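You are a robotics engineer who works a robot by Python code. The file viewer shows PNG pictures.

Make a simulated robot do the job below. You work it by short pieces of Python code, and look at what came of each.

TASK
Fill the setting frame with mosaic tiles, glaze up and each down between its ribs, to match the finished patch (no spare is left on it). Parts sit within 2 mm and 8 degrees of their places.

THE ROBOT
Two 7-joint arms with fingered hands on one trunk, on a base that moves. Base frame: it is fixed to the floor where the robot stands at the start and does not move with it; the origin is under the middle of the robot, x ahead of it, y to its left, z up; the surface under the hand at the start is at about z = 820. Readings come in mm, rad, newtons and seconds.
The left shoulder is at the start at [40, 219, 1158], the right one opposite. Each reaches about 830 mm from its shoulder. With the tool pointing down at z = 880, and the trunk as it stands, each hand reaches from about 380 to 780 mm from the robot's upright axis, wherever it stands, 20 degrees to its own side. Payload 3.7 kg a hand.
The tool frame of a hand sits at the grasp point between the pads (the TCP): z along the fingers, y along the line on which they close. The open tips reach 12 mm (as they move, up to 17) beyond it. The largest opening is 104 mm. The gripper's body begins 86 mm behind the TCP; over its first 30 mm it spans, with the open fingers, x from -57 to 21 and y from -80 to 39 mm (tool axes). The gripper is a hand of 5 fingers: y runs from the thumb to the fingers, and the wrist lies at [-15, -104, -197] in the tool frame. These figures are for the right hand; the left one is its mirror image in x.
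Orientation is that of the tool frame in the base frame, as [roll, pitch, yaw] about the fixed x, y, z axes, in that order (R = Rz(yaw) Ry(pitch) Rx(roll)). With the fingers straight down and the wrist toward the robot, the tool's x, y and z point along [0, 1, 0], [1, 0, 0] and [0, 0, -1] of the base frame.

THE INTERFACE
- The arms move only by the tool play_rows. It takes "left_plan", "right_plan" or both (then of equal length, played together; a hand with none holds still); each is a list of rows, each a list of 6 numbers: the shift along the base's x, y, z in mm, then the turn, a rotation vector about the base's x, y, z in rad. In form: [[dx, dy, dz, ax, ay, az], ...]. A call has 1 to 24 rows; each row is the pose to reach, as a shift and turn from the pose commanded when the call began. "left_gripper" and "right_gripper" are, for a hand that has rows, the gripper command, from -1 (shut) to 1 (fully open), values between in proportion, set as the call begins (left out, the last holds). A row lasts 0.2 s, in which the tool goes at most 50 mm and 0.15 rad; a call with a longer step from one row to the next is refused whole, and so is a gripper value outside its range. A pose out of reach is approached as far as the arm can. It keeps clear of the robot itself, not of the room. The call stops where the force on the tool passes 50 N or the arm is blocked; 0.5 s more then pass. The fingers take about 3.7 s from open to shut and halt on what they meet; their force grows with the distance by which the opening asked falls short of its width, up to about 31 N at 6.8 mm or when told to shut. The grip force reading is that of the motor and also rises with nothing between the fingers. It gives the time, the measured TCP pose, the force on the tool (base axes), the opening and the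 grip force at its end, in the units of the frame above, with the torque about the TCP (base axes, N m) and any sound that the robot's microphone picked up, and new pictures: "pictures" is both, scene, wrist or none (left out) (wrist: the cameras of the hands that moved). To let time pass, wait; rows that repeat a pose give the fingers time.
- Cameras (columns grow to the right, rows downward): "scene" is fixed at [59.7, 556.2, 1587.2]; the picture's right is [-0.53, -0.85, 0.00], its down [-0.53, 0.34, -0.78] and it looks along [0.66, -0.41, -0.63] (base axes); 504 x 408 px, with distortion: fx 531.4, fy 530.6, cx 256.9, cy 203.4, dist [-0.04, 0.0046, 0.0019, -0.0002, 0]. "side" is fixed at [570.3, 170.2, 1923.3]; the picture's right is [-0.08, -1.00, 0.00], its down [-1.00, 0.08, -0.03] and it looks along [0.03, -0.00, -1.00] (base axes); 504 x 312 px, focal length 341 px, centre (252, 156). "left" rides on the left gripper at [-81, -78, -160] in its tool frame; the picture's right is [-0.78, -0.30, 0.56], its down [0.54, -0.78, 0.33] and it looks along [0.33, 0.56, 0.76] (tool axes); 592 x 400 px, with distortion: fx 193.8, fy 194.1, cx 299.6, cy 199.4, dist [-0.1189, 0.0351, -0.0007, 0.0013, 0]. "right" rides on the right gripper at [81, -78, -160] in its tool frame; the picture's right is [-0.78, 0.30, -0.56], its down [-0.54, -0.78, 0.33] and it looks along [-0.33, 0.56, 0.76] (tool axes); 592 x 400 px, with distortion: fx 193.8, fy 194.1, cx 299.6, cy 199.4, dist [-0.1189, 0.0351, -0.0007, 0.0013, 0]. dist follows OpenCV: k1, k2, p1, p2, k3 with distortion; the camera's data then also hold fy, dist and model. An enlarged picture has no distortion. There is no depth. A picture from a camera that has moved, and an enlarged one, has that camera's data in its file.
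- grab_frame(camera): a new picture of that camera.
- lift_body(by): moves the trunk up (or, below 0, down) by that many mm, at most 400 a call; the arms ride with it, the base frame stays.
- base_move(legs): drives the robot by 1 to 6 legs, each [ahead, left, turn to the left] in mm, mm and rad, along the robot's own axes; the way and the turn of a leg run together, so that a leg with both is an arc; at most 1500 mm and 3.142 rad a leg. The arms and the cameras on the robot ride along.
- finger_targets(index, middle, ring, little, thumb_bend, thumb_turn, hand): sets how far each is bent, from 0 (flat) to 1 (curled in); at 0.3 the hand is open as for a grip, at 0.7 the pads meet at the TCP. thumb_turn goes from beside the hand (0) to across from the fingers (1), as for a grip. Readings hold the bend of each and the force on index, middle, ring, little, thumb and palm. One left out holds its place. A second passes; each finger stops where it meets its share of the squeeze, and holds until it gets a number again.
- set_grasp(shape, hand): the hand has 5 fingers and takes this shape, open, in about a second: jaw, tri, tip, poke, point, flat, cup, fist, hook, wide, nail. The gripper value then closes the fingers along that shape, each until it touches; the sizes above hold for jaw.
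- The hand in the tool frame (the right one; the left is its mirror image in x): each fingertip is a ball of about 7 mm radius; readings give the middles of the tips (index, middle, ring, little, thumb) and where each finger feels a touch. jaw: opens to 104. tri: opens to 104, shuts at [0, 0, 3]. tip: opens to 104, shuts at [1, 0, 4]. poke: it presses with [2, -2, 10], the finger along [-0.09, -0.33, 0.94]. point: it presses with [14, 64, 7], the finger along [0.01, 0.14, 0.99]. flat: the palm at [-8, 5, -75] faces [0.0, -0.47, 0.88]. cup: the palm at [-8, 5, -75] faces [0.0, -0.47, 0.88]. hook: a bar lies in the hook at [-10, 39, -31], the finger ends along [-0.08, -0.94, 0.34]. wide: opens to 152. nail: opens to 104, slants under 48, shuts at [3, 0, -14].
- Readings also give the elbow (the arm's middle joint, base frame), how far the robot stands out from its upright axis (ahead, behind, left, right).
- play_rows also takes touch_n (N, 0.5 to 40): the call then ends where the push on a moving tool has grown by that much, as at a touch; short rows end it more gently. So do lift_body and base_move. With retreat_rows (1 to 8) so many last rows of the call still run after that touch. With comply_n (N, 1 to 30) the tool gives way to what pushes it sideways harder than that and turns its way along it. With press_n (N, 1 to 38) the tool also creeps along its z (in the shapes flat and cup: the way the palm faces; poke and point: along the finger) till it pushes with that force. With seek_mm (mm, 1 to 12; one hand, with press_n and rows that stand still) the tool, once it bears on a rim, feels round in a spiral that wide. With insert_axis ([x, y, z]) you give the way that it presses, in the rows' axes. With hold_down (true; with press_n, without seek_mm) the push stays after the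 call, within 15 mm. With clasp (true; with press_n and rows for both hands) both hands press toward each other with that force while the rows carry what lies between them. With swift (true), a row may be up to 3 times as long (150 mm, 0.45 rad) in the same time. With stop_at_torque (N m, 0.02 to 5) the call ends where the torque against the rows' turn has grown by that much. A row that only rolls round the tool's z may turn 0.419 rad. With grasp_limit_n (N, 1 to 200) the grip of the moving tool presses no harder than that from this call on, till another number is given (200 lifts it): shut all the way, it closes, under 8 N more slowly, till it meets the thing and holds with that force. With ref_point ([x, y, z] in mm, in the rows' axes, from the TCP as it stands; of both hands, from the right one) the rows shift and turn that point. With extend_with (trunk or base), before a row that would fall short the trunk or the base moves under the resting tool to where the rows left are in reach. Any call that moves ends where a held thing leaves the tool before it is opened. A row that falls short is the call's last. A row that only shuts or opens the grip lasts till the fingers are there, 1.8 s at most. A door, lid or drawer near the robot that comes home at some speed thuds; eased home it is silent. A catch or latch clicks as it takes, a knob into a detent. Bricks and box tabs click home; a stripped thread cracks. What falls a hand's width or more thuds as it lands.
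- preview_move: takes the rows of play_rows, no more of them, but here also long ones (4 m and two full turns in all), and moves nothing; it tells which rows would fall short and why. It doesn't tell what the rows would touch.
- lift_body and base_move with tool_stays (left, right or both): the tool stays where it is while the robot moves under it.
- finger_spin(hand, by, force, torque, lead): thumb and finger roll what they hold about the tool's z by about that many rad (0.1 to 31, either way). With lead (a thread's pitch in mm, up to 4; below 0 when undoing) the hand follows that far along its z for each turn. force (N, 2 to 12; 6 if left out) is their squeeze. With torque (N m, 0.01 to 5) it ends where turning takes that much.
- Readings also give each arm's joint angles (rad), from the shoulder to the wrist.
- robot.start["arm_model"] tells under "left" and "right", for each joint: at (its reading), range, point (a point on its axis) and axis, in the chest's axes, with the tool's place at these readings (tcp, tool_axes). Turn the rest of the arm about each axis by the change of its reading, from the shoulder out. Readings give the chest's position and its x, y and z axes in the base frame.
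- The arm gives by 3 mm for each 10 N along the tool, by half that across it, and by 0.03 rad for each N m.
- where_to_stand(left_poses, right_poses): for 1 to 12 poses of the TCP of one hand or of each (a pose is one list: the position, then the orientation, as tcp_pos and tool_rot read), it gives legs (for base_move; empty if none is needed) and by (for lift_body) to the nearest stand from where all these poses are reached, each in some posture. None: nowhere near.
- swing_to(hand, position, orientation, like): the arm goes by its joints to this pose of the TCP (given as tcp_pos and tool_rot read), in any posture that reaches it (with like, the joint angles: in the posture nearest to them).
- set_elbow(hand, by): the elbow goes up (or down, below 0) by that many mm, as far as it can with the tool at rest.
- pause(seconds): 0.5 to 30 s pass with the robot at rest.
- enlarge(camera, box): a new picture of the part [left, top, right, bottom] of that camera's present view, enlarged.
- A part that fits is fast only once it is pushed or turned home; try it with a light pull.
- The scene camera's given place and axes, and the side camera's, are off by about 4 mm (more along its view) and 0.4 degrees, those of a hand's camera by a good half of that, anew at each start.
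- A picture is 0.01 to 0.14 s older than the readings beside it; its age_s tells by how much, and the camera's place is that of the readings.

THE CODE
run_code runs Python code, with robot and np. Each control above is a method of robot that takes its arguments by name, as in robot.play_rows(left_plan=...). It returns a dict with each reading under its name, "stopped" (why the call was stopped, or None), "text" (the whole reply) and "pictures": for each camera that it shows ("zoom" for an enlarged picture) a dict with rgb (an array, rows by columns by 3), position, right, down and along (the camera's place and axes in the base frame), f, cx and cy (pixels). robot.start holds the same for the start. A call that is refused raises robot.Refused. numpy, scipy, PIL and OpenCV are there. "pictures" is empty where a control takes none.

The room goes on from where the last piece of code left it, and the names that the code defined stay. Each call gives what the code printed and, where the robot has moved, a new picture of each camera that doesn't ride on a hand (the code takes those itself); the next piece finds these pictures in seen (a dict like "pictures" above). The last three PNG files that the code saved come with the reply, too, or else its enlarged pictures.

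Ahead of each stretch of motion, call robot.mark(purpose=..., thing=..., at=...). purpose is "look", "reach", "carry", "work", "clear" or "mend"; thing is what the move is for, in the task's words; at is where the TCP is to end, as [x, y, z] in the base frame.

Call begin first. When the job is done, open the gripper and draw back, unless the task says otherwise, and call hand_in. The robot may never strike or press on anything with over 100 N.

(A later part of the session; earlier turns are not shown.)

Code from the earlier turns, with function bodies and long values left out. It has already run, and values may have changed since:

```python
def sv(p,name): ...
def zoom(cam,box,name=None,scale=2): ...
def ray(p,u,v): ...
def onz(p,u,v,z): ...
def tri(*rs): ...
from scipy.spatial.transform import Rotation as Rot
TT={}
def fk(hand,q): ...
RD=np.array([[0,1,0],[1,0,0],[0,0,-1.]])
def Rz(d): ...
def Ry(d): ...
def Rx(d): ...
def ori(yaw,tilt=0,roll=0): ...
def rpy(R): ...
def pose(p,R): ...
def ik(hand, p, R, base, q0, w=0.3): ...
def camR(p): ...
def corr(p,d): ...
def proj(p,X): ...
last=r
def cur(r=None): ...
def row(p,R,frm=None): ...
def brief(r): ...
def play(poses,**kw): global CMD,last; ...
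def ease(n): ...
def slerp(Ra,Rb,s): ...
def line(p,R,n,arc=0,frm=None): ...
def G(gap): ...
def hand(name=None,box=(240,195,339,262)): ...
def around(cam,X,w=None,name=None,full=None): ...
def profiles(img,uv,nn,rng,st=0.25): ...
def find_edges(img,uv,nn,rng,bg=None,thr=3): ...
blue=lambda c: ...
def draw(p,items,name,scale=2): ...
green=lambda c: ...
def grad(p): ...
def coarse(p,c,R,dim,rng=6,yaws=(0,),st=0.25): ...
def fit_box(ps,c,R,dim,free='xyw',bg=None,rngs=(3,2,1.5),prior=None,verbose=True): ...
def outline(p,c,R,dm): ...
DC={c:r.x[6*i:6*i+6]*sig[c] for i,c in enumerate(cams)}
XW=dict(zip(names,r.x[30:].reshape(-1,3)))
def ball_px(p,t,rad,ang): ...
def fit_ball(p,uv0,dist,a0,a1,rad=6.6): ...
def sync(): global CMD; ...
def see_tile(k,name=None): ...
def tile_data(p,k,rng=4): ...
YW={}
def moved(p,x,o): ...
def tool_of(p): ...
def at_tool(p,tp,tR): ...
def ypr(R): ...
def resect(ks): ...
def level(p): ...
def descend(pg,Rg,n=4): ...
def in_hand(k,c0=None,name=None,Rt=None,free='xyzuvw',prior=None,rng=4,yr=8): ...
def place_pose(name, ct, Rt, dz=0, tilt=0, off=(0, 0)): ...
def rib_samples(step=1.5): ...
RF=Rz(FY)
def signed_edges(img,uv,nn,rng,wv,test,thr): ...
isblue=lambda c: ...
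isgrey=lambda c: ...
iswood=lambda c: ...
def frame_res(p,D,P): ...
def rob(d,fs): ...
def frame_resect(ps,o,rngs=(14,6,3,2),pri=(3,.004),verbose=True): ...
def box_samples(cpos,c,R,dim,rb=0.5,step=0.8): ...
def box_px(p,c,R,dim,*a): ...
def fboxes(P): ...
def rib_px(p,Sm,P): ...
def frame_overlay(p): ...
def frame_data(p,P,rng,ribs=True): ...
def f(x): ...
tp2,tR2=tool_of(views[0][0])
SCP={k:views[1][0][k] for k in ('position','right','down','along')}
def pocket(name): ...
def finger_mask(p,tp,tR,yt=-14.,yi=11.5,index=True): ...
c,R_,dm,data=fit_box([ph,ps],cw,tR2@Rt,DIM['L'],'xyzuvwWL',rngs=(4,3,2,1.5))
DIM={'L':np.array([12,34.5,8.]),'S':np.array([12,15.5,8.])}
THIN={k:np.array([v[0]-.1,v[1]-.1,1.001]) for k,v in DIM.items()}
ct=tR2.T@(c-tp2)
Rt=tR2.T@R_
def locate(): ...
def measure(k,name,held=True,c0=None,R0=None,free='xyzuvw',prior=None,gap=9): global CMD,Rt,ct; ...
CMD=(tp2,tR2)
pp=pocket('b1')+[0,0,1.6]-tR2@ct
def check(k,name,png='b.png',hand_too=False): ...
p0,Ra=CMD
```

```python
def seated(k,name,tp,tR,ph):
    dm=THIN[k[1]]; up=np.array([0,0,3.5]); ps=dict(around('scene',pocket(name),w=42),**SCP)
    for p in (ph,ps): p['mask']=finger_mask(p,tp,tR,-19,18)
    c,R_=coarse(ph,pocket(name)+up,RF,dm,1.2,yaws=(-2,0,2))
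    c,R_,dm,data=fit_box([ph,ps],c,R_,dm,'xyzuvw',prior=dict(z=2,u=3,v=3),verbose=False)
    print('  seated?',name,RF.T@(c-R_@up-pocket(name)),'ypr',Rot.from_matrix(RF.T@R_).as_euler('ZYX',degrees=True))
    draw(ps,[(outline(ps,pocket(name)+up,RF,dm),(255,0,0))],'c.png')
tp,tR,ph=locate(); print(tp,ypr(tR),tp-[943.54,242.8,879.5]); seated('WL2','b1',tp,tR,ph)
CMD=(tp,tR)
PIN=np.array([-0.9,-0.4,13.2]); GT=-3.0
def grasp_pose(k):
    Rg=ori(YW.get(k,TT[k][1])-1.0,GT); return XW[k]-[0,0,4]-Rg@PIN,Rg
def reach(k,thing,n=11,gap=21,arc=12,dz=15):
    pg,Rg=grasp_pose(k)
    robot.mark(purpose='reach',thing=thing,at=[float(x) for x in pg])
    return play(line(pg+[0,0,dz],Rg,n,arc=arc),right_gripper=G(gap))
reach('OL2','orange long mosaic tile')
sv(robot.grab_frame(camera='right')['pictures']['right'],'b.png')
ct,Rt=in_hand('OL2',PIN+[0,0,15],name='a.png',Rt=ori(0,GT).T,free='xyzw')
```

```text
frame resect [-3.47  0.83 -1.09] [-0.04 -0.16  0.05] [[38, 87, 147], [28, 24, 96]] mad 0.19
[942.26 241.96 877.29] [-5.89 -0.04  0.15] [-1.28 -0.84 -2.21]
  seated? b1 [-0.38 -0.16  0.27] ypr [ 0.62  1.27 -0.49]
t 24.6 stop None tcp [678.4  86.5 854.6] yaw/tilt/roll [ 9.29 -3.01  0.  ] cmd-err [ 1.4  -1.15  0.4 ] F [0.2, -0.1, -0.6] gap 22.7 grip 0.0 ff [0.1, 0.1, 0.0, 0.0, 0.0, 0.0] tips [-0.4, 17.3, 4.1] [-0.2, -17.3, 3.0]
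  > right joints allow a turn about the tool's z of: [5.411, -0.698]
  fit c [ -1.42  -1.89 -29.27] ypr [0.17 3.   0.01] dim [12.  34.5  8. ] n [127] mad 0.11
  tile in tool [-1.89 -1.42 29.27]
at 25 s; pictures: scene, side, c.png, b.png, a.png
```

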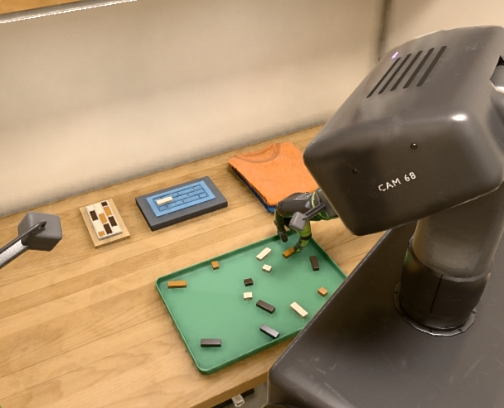

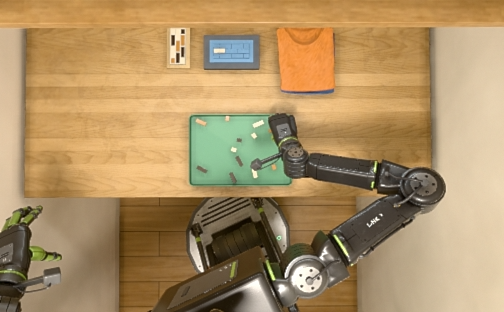

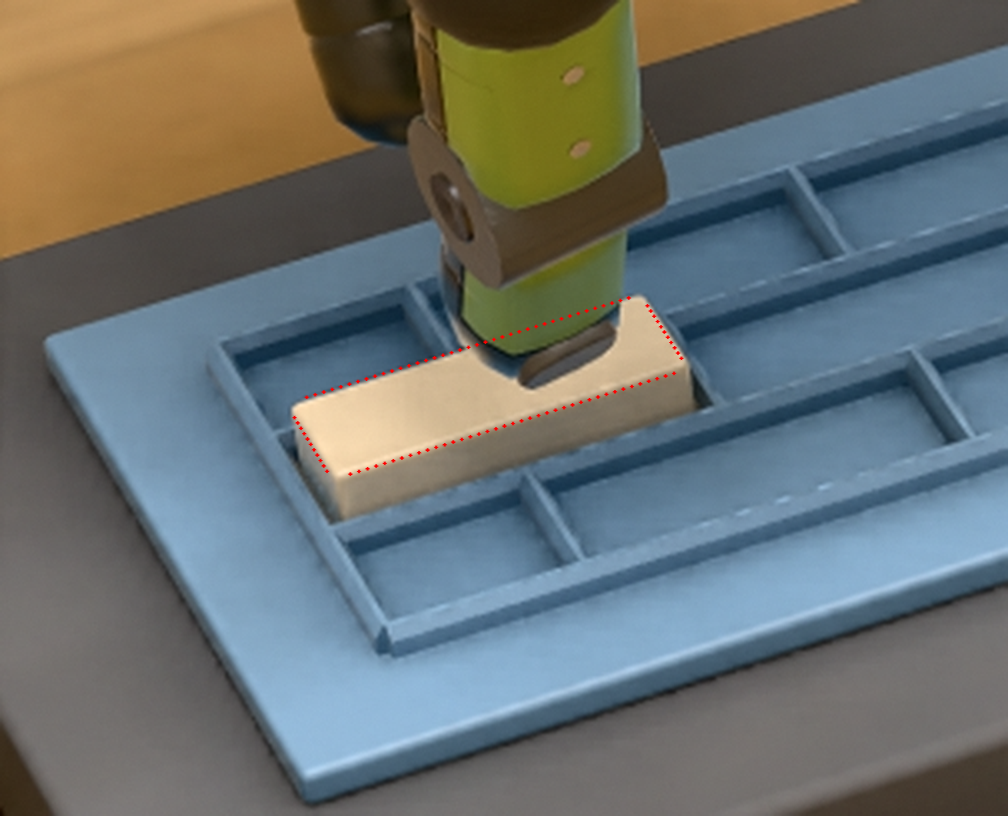

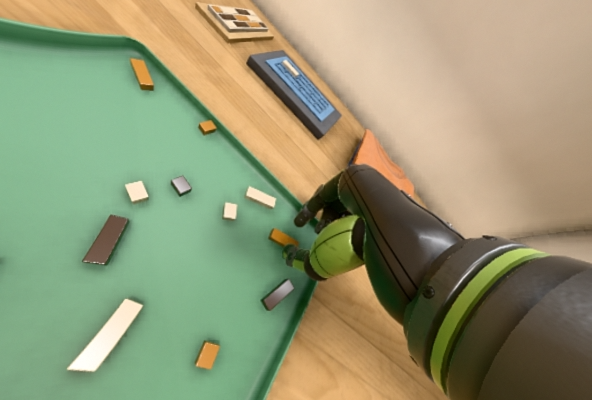

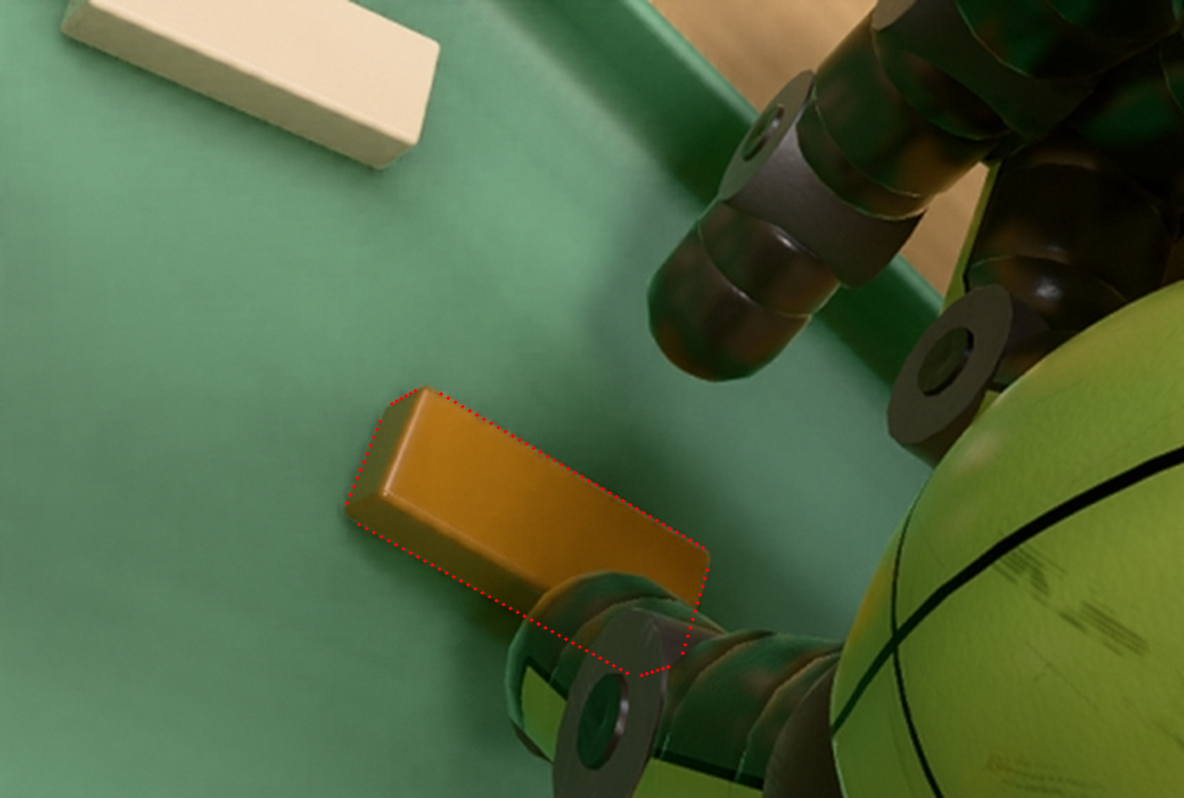

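```python
tp,tR=resect(['OL2','WL1','WS1','DS','DL1','OS','WS2','DL2'])
print('tile in tool by map',tR.T@(XW['OL2']-[0,0,4]-tp))
def go_down(ct,Rt,tR,yawoff=-1.0):
    global CMD
    tp=cur()[0]; CMD=(tp,tR); cw=tp+tR@ct; yw=Rot.from_matrix(tR@Rt).as_euler('ZYX',degrees=True)[0]
    Rg=ori(yw+yawoff,GT); return play(descend(cw-Rg@PIN,Rg))
go_down(ct,Rt,tR)
ct,Rt=in_hand('OL2',PIN,name='a.png',Rt=ori(0,GT).T,free='xyzw')
around('scene',XW['OL2'],w=36,name='b.png');
```

```text
OL2 [ 1.64 -0.61  0.  ] 9.2
  WL1 [ 1.59 -0.7   0.  ] 18.8
  WS1 [ 1.73 -0.69  0.  ] -60.2
  DS [ 1.44 -0.16  0.  ] -16.3
  DL1 [ 1.03 -0.06  0.  ] 65.6
  OS [ 1.75 -0.29  0.  ] -79.6
  WS2 [ 1.58 -0.82  0.  ] -25.7
  DL2 [ 1.96 -0.44  0.  ] -66.5
  read [678.4  86.5 854.6] by cam [679.41  87.58 853.86] true [677.83  88.21 854.08] [ 9.23 -2.87 -0.02] res [-0.75  0.36 -0.13 -0.4  -0.94 -0.09  5.01  0.79  3.07 -2.2  -0.72  0.27  0.32 -2.41 -0.2   1.45]
tile in tool by map [-1.31 -2.02 28.02]
t 25.7 stop None tcp [679.1  85.  838.1] yaw/tilt/roll [ 8.37 -3.01  0.06] cmd-err [ 0.76 -0.48 -0.4 ] F [-0.9, -0.2, 0.7] gap 22.7 grip 0.1 ff [0.0, 0.0, 0.0, 0.0, 0.1, 0.0] tips [-0.4, 17.3, 4.1] [-0.2, -17.3, 3.0]
  > right joints allow a turn about the tool's z of: [5.236, -0.698]
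  fit c [ -1.43  -0.71 -13.65] ypr [ 0.96  3.   -0.  ] dim [12.  34.5  8. ] n [147] mad 0.12
  tile in tool [-0.71 -1.43 13.65]
at 26 s; pictures: scene, side, a.png, b.png
```

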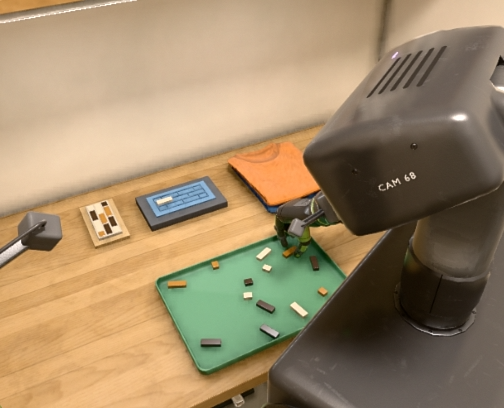

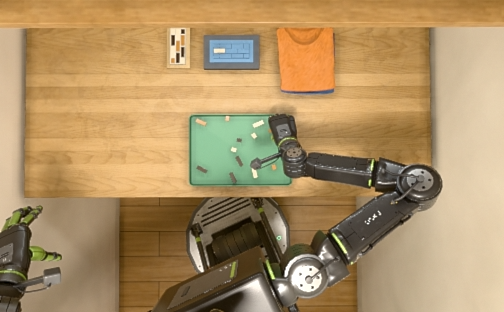

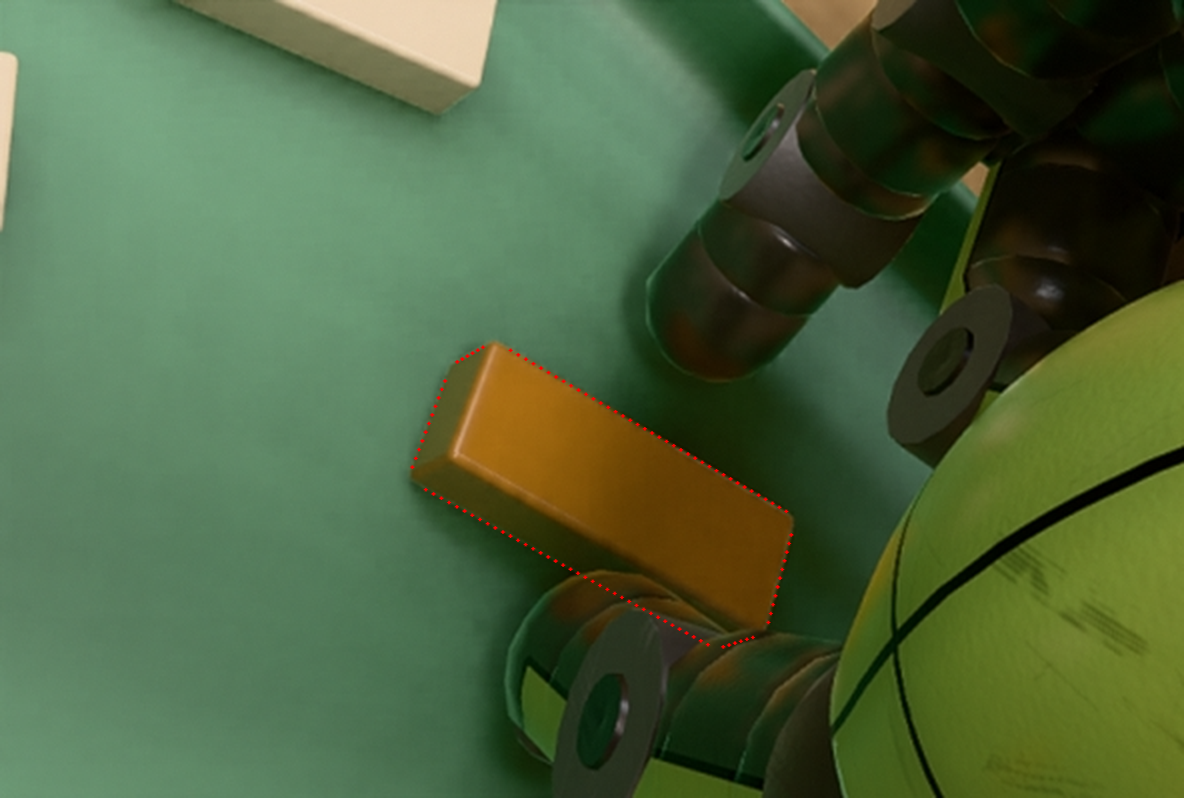

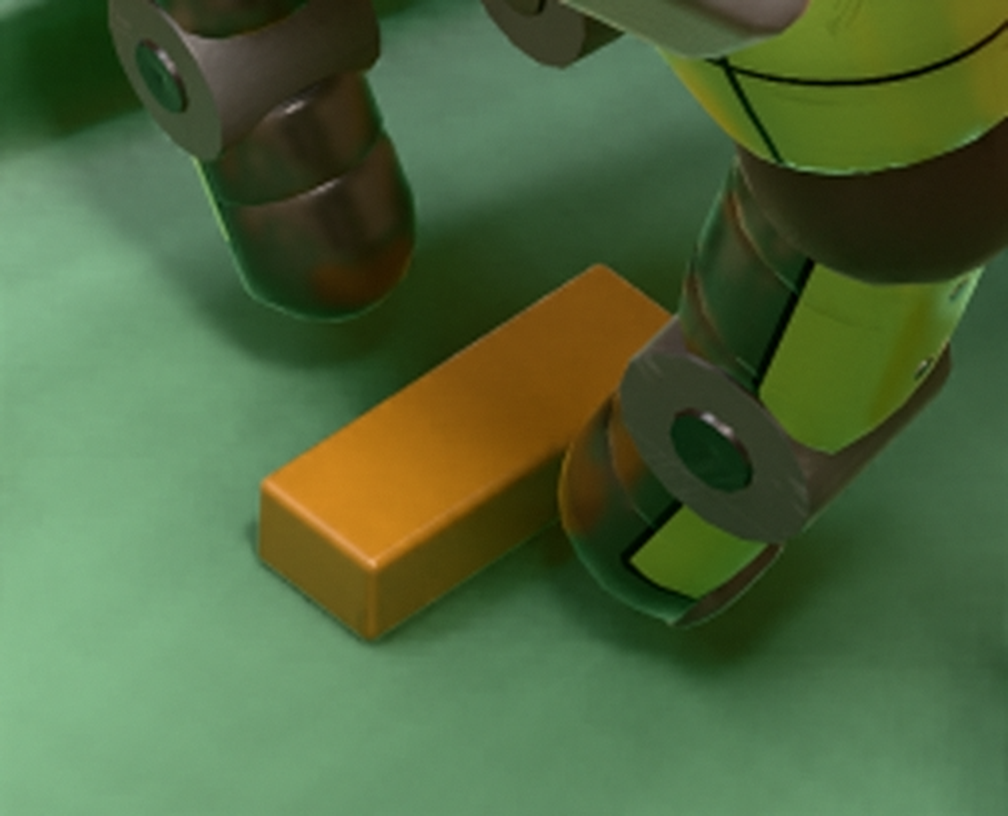

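```python
r=play([CMD],right_gripper=-1,grasp_limit_n=3)
ct,Rt=in_hand('OL2',ct,name='c.png',Rt=Rt,prior=dict(z=1,u=1,v=1))
if min(r['right_finger forces'][0],r['right_finger forces'][4])>1.2 and r['right_finger_gap']>5:
    robot.mark(purpose='carry',thing='orange long mosaic tile',at=[float(x) for x in pocket('b2')+[0,0,14]])
    p0,Ra=CMD
    r=play([(p0+[0,0,z],Ra) for z in (3,9,17)])
    ct,Rt=in_hand('OL2',ct,name='a.png',Rt=Rt,prior=dict(z=1,u=1,v=1))
    around('scene',XW['OL2']+[0,0,17],w=36,name='b.png');
```

```text
t 27.2 stop None tcp [679.8  86.1 839.2] yaw/tilt/roll [ 8.43 -3.07  0.06] cmd-err [1.46 0.62 0.7 ] F [-0.8, -0.1, 1.3] gap 6.6 grip 2.9 ff [2.7, 0.1, 0.0, 0.0, 3.2, 0.0] tips [1.3, 9.9, 3.9] [0.1, -11.2, 2.5]
  > right_mean force: [0.4, -0.04, 0.66]
  > right_touch: [[0.3, 6.3, 7.2], -, -, -, [0.0, -7.2, 7.5]]
  > right joints allow a turn about the tool's z of: [5.236, -0.698]
  fit c [ -1.02  -0.39 -13.41] ypr [2.22 3.01 0.04] dim [12.  34.5  8. ] n [103] mad 0.11
  tile in tool [-0.39 -1.02 13.41]
t 28.2 stop stopped in row 3 (right hand): the held thing left the tool; the commanded pose is now the measured one tcp [679.   85.2 855. ] yaw/tilt/roll [ 8.43 -3.07  0.06] cmd-err [0. 0. 0.] F [-0.4, 0.6, -0.4] gap 1.6 grip 0.0 ff [0.0, 0.0, 0.0, 0.1, 0.0, 0.0] tips [1.4, 5.7, 4.4] [0.4, -6.9, 3.7]
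  > right joints allow a turn about the tool's z of: [5.236, -0.698]
  > stopped in row 3 (right hand): the held thing left the tool; the commanded pose is now the measured one
  fit c [ -3.12   2.89 -13.33] ypr [2.76 3.01 0.01] dim [12.  34.5  8. ] n [72] mad 0.18
  tile in tool [ 2.89 -3.12 13.33]
at 28 s; pictures: scene, side, c.png, a.png, b.png
```

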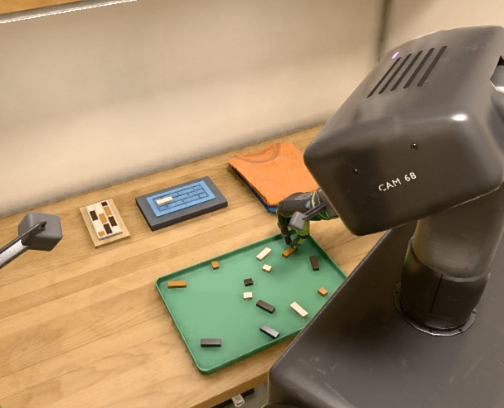

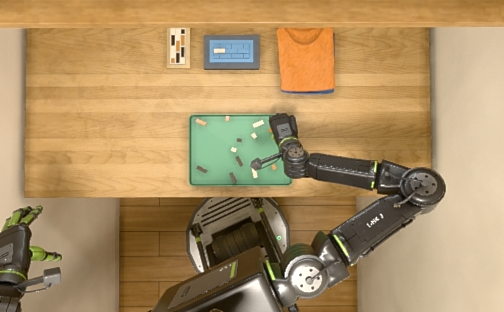

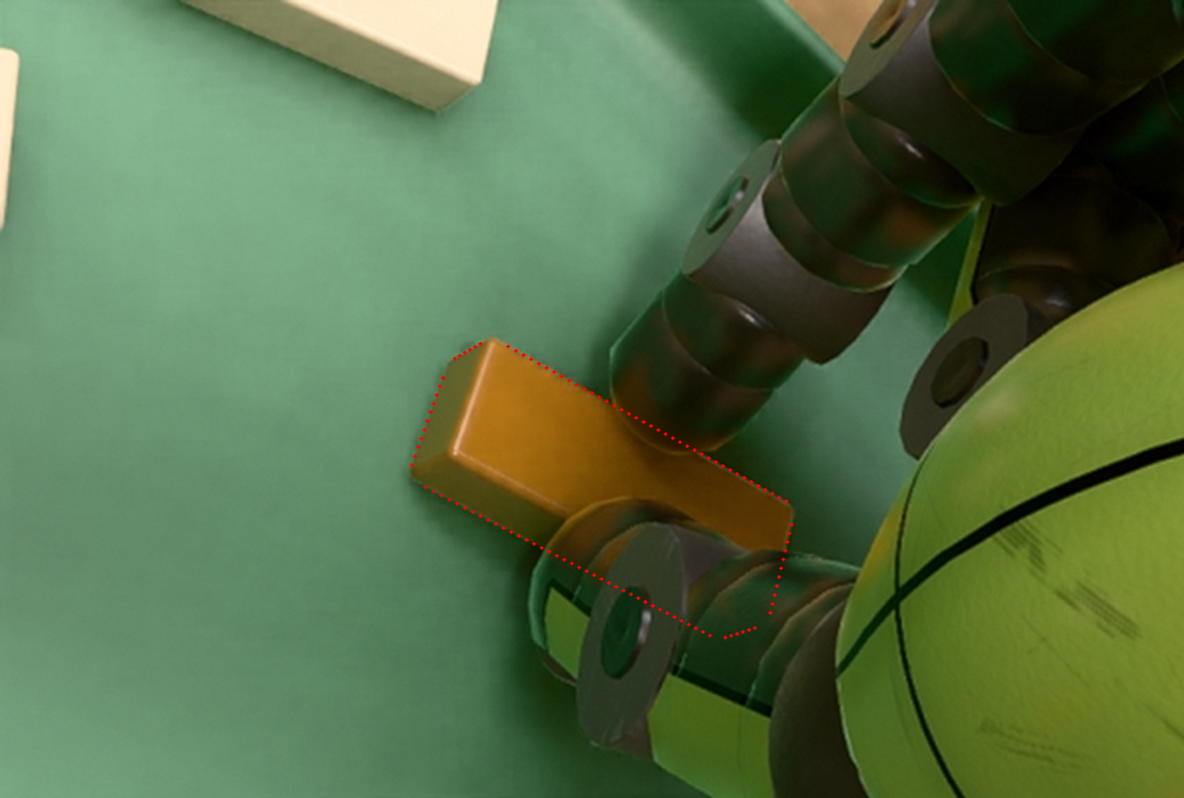

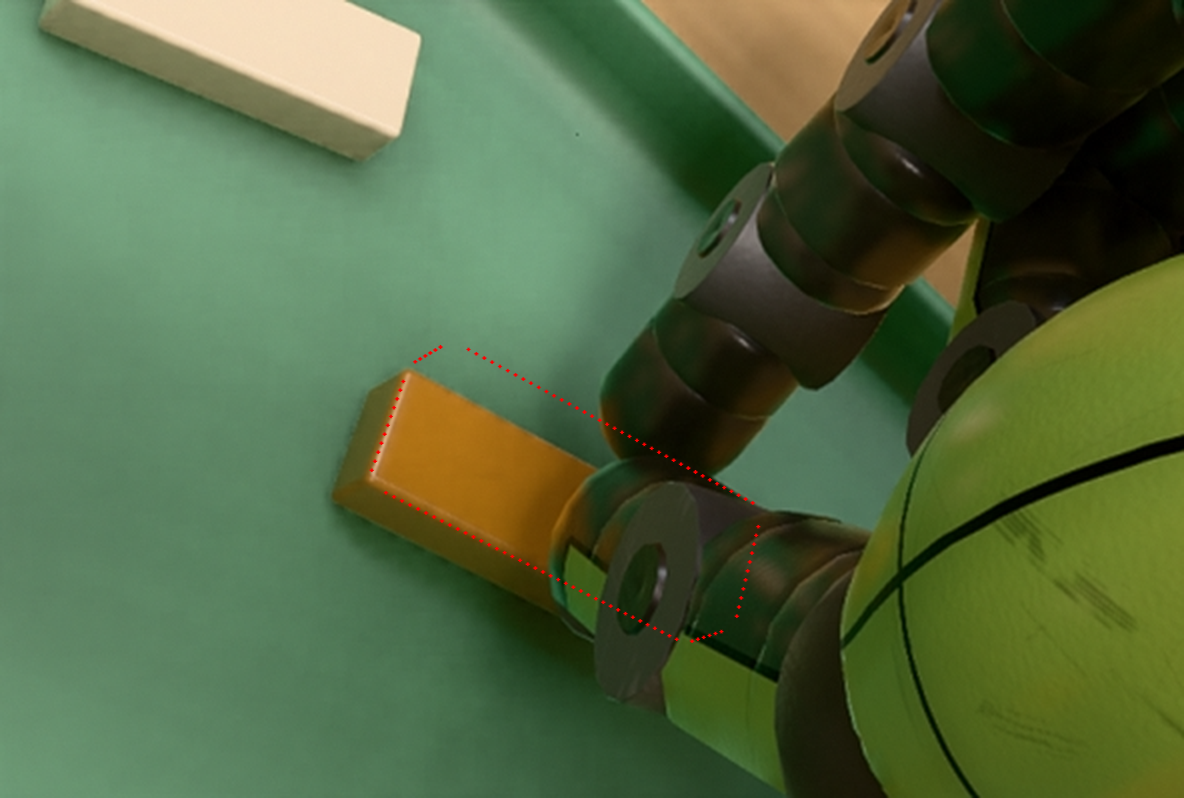

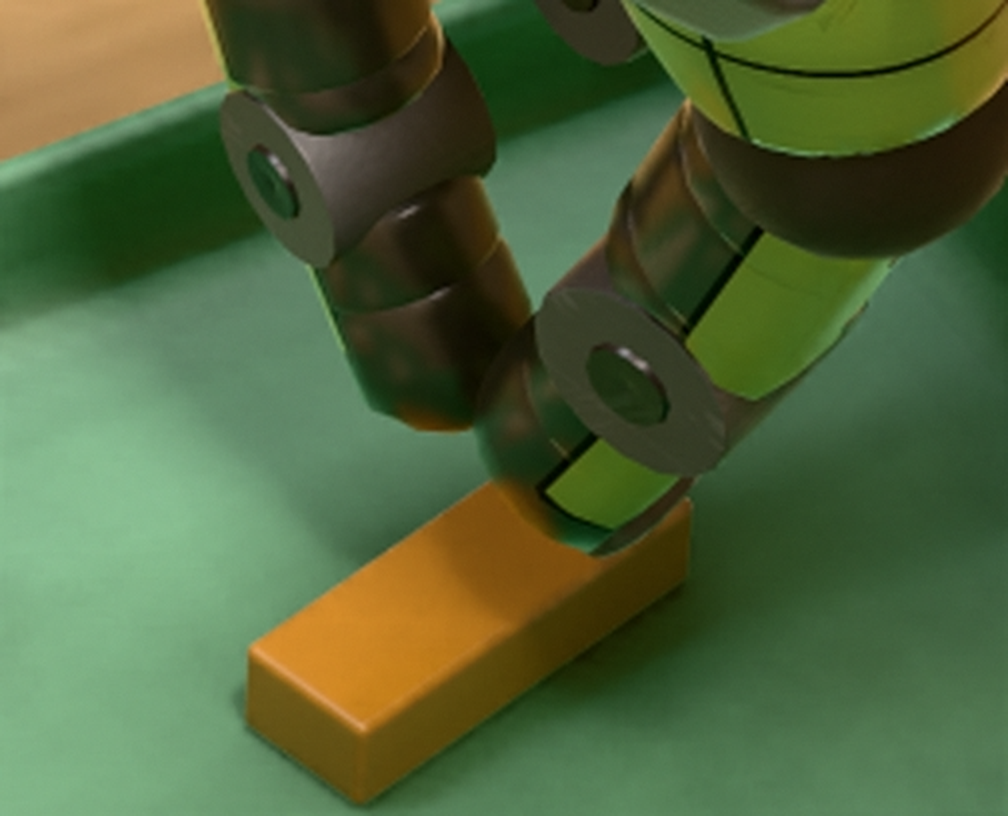

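```python
PIN=np.array([-0.7,-0.8,11.5]); GT=-1.5
def in_hand(k,c0=None,name=None,Rt=None,free='xyzuvw',prior=None,rng=4,yr=8,gap=None):
    q=level(hand()); dm=(THIN if k[0]=='D' else DIM)[k[1]]
    gap=last['right_finger_gap'] if gap is None else gap
    q['mask']=finger_mask(q,np.zeros(3),RD,-9.0-gap/2,6.5+gap/2)
    c0=np.array(PIN if c0 is None else c0,float); up=(8-dm[2])/2
    R_=RD@(RD.T if Rt is None else Rt)
    c,R_=coarse(q,RD@c0+R_@[0,0,up],R_,dm,rng,yaws=np.arange(-yr,yr+.1,1))
    c,R_,dm,data=fit_box([q],c,R_,dm,free,rngs=(4,3,2,1.5),prior=prior or dict(z=3,u=5,v=5))
    if name: draw(q,[(outline(q,c,R_,dm),(255,0,0))],name)
    c=RD.T@(c-R_@[0,0,up]); print('  tile in tool',c)
    return c,RD.T@R_
tp,tR=resect(['WL1','WS1','OS','WS2','DL2'])
c0=tR.T@(XW['OL2']-[0,0,4]-tp)+[-.55,.55,1.15]; print(c0)
ct,Rt=in_hand('OL2',c0,name='c.png',Rt=ori(0,-3).T,free='xyw',gap=0)
robot.mark(purpose='mend',thing='orange long mosaic tile',at=[float(x) for x in XW['OL2']+[0,0,7]])
def descend(pg,Rg,n=4):
    p0,Ra=CMD; al=np.minimum(1,ease(n)*1.8)
    return [(np.r_[p0[:2]+(pg-p0)[:2]*a,p0[2]+(pg[2]-p0[2])*s],slerp(Ra,Rg,a)) for a,s in zip(al,ease(n))]
def go_down(ct,Rt,tR,yawoff=-1.5,n=4,**kw):
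    global CMD
    tp=cur()[0]; CMD=(tp,tR); cw=tp+tR@ct; yw=Rot.from_matrix(tR@Rt).as_euler('ZYX',degrees=True)[0]
    Rg=ori(yw+yawoff,GT); return play(descend(cw-Rg@PIN,Rg,n),**kw)
go_down(ct,Rt,tR,n=8,right_gripper=G(21))
ct,Rt=in_hand('OL2',PIN,name='a.png',Rt=ori(0,GT).T,free='xyzw')
```

```text
WL1 [ 2.44 -1.37  0.  ] 18.7
  WS1 [ 2.35 -1.29  0.  ] -59.6
  OS [ 1.52 -1.33  0.  ] -79.5
  WS2 [ 2.17 -0.77  0.  ] -25.8
  DL2 [ 1.91 -0.47  0.  ] -66.6
  read [679.   85.2 855. ] by cam [679.67  85.34 855.33] true [678.02  86.56 854.24] [ 8.44 -3.05  0.01] res [ 0.06 -0.04 -0.84 -0.23 -0.16  0.34 -0.54 -1.09  1.95  0.65]
[-0.22 -1.5  29.33]
  fit c [ -0.07   0.07 -29.33] ypr [ 2.73  3.   -0.01] dim [12.  34.5  8. ] n [96] mad 0.11
  tile in tool [ 0.07 -0.07 29.33]
t 30.0 stop None tcp [679.8  86.4 840. ] yaw/tilt/roll [ 9.99 -1.75 -0.17] cmd-err [-1.03  0.13  2.78] F [-0.2, 0.8, -0.1] gap 17.8 grip 0.0 ff [0.0, 0.1, 0.0, 0.1, 0.1, 0.1] tips [1.1, 17.0, 4.3] [0.2, -18.1, 1.7]
  > right joints allow a turn about the tool's z of: [5.411, -0.698]
  fit c [  0.73   0.23 -14.74] ypr [1.44 1.5  0.01] dim [12.  34.5  8. ] n [123] mad 0.12
  tile in tool [ 0.23  0.73 14.74]
at 30 s; pictures: scene, side, c.png, a.png
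```

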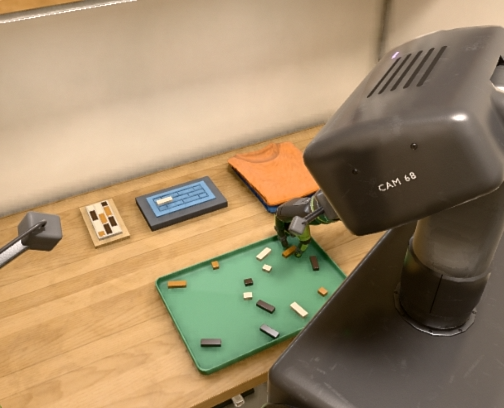

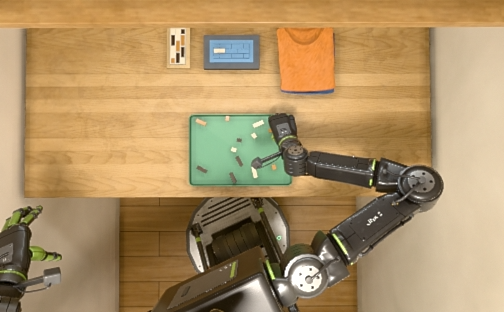

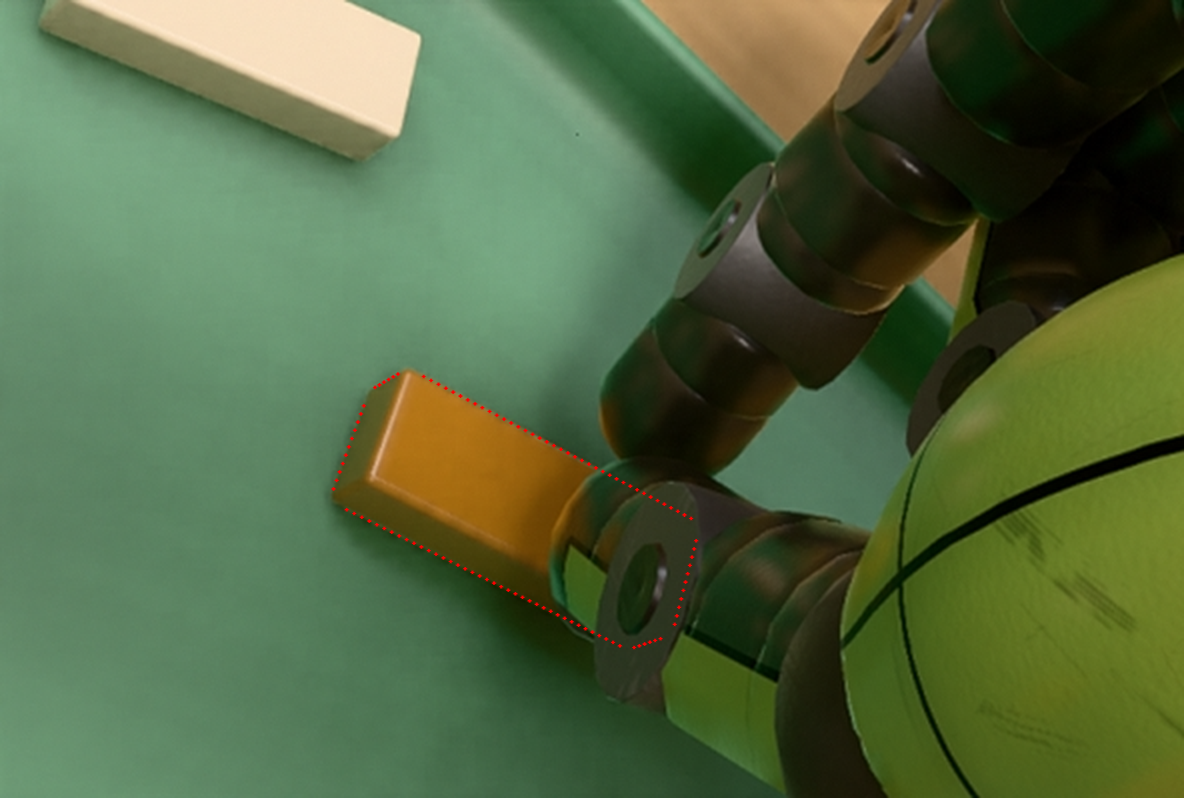

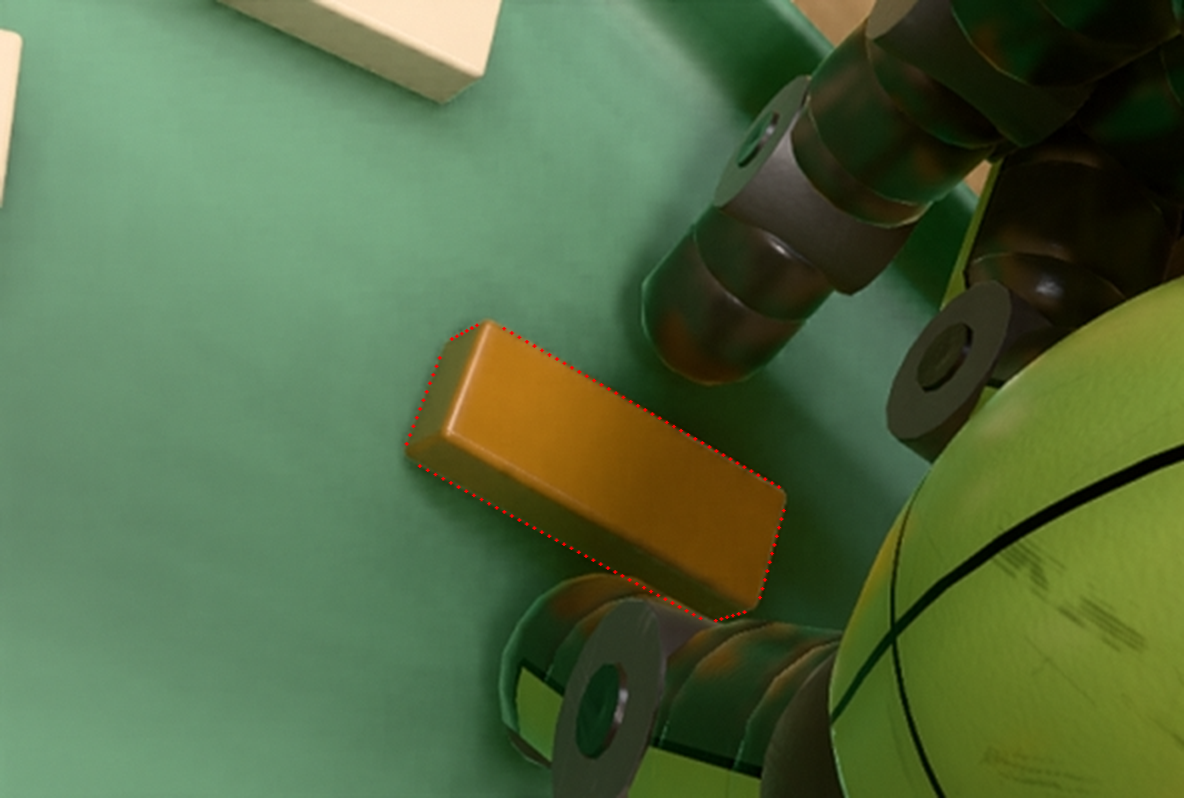

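```python
ct,Rt=in_hand('OL2',PIN,name='a.png',Rt=ori(0,GT).T,free='xyzw',gap=21)
tp,tR=resect(['WL1','WS1','OS','WS2','DL2'])
print(tR.T@(XW['OL2']-[0,0,4]-tp)+[-.55,.55,1.15])
print(last['text'])
around('scene',XW['OL2'],w=36,name='b.png');
```

```text
fit c [  0.74   0.23 -14.75] ypr [1.43 1.5  0.01] dim [12.  34.5  8. ] n [130] mad 0.12
  tile in tool [ 0.23  0.74 14.75]
  WL1 [ 0.78 -0.43  0.  ] 19.0
  WS1 [ 0.88 -0.5   0.  ] -59.8
  OS [ 1.07 -0.51  0.  ] -79.4
  WS2 [ 0.57 -0.78  0.  ] -25.6
  DL2 [ 0.99 -0.44  0.  ] -66.5
  read [679.8  86.4 840. ] by cam [679.35  86.08 839.38] true [678.31  86.5  839.59] [ 9.77 -1.63 -0.1 ] res [-0.25 -0.36 -0.57 -0.19 -0.26  0.34  0.55 -2.71  0.34  1.6 ]
[-0.07 -0.64 14.72]
time: 30.0
left_tcp_pos: [454.0, 644.6, 1143.4]
left_tool_rot: [3.14, 0.002, 1.929]
left_contact_force: [0.7, -1.1, -0.1]
left_ft_torque: [-0.02, 0.01, 0.01]
left_finger_gap: 103.3
left_grip_force: 0.0
left_shape: jaw
left_bend: [0.3, 0.3, 0.3, 0.3, 0.3, 0.97]
left_finger forces: [0.1, 0.1, 0.1, 0.0, 0.1, 0.1]
left_fingertips: [[-5.7, 57.8, 3.8], [11.2, 58.4, 3.5], [28.3, 60.2, 0.0], [42.8, 56.4, -19.2], [-0.3, -59.2, 2.3]]
left_joint angles: [0.01, 1.997, 0.569, 2.283, 1.763, -1.269, 0.929]
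left_elbow: [90.0, 753.6, 1299.5]
right_tcp_pos: [679.8, 86.4, 840.0]
right_tool_rot: [3.111, 0.003, 1.745]
right_contact_force: [-0.2, 0.8, -0.1]
right_ft_torque: [-0.02, 0.02, -0.04]
right_finger_gap: 17.8
right_grip_force: 0.0
right_shape: tip
right_bend: [0.61, 0.93, 0.95, 0.96, 0.63, 1.0]
right_finger forces: [0.0, 0.1, 0.0, 0.1, 0.1, 0.1]
right_fingertips: [[1.1, 17.0, 4.3], [-7.7, -3.8, -47.1], [-25.0, -6.5, -55.4], [-36.8, -8.2, -61.8], [0.2, -18.1, 1.7]]
right_joint angles: [1.635, 1.457, -2.166, 2.351, -2.691, 1.023, -1.653]
right_elbow: [488.0, -203.7, 1148.9]
right joints allow a turn about the tool's z of: [5.411, -0.698]
trunk travel left (down, up): [-393.0, 79.0]
robot x, y, heading: [213.6, 261.9, 0.358]
stands out: [434.0, 349.0, 580.0, 601.0]
chest position: [214.6, 262.1, 1154.5]
chest axes: [[0.9372, 0.3488, -0.0003], [-0.3488, 0.9372, 0.0002], [0.0003, -0.0001, 1.0]]
at 30 s; pictures: a.png, b.png
```

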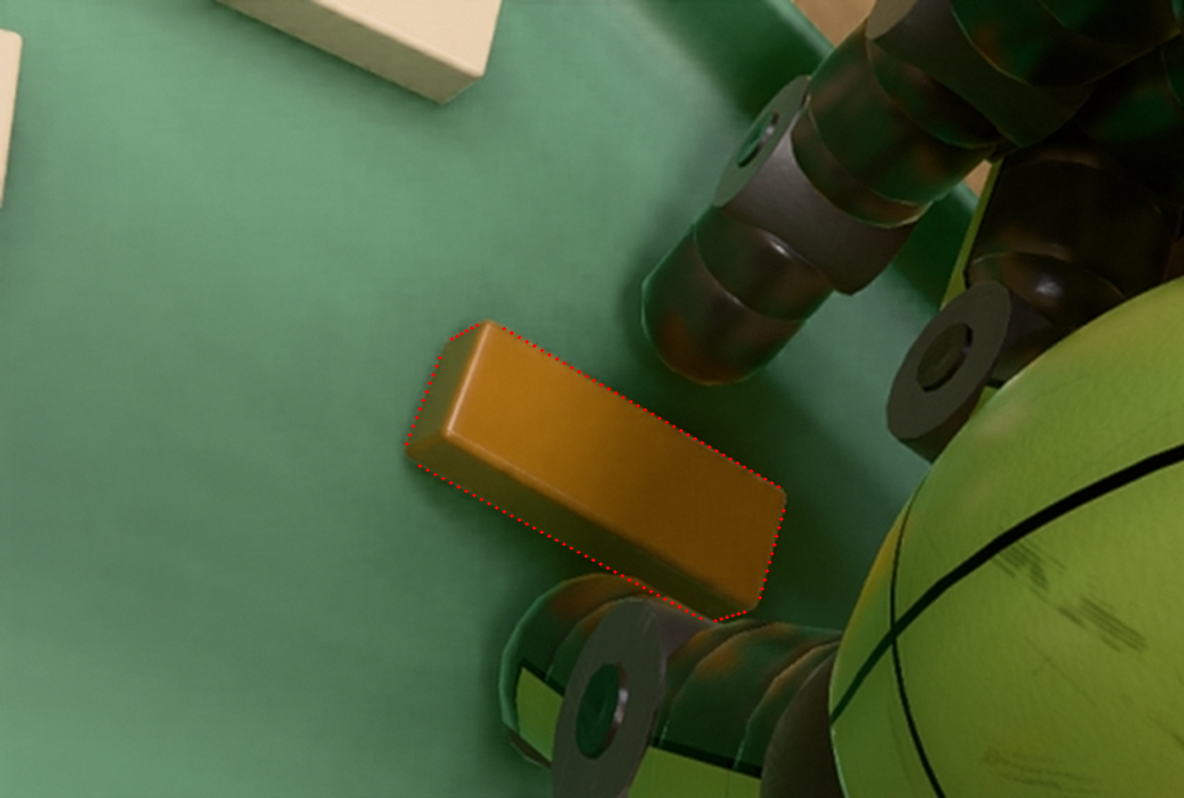

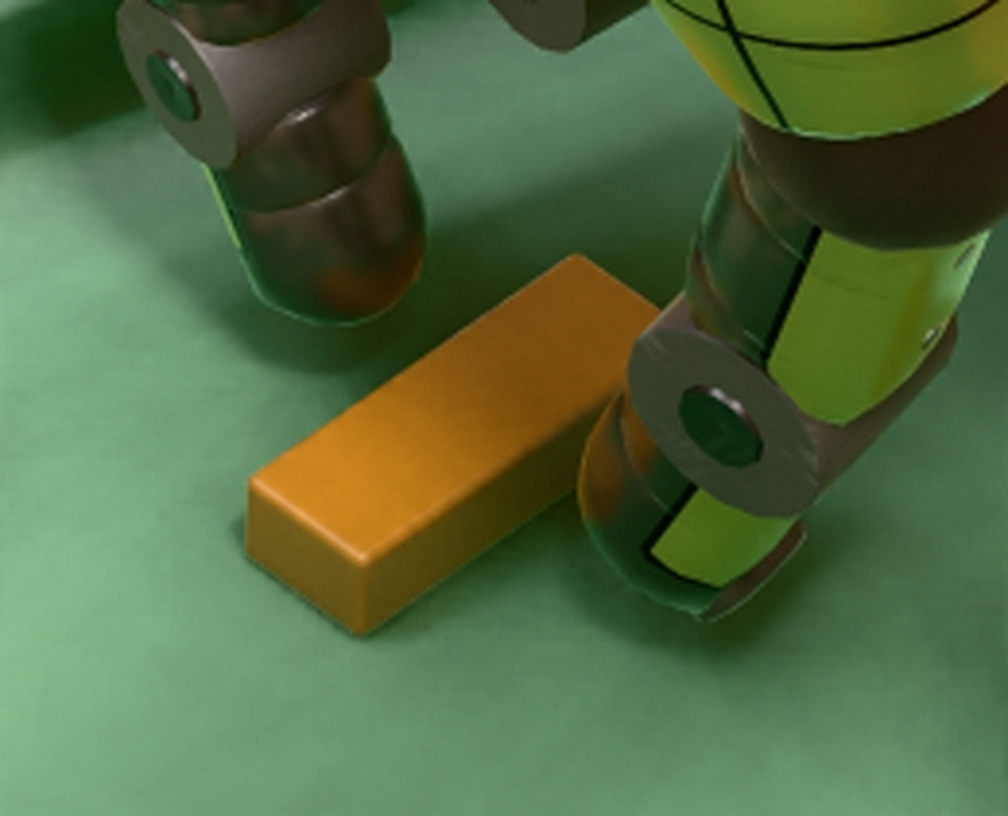

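```python
go_down(ct,Rt,tR,n=2)
ct,Rt=in_hand('OL2',PIN,name='a.png',Rt=ori(0,GT).T,free='xyzw',gap=21)
if 10.6<ct[2]<12.1:
    r=play([CMD],right_gripper=-1,grasp_limit_n=3)
    ct,Rt=in_hand('OL2',ct,name='c.png',Rt=Rt,prior=dict(z=1,u=1,v=1),gap=9)
```

```text
t 30.6 stop None tcp [681.1  87.3 836.8] yaw/tilt/roll [ 9.86 -1.47  0.23] cmd-err [-0.18 -0.27  0.  ] F [-1.1, 0.3, 4.1] gap 18.1 grip 0.2 ff [0.1, 0.0, 0.0, 0.0, 4.5, 0.0] tips [1.1, 17.0, 4.3] [0.4, -18.8, 3.2]
  > right_touch: [-, -, -, -, [2.8, -22.7, 12.6]]
  > right joints allow a turn about the tool's z of: [5.411, -0.524]
  fit c [ -1.2   -1.35 -11.2 ] ypr [ 1.6   1.5  -0.01] dim [12.  34.5  8. ] n [122] mad 0.12
  tile in tool [-1.35 -1.2  11.2 ]
t 31.9 stop None tcp [680.8  87.2 837.1] yaw/tilt/roll [ 9.86 -1.35  0.23] cmd-err [-0.48 -0.37  0.3 ] F [-1.3, -0.6, 4.7] gap 4.7 grip 2.9 ff [3.2, 0.0, 0.0, 0.0, 7.0, 0.0] tips [1.3, 9.6, 3.5] [0.0, -13.5, 4.4]
  > right_mean force: [-1.08, -0.08, 4.44]
  > right_touch: [[0.8, 4.9, 5.2], -, -, -, [2.0, -12.1, 8.6]]
  > right joints allow a turn about the tool's z of: [5.411, -0.524]
  fit c [ -1.53  -1.24 -11.31] ypr [ 2.38  1.22 -0.27] dim [12.  34.5  8. ] n [89] mad 0.11
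  tile in tool [-1.24 -1.53 11.31]
at 32 s; pictures: scene, side, a.png, c.png
```

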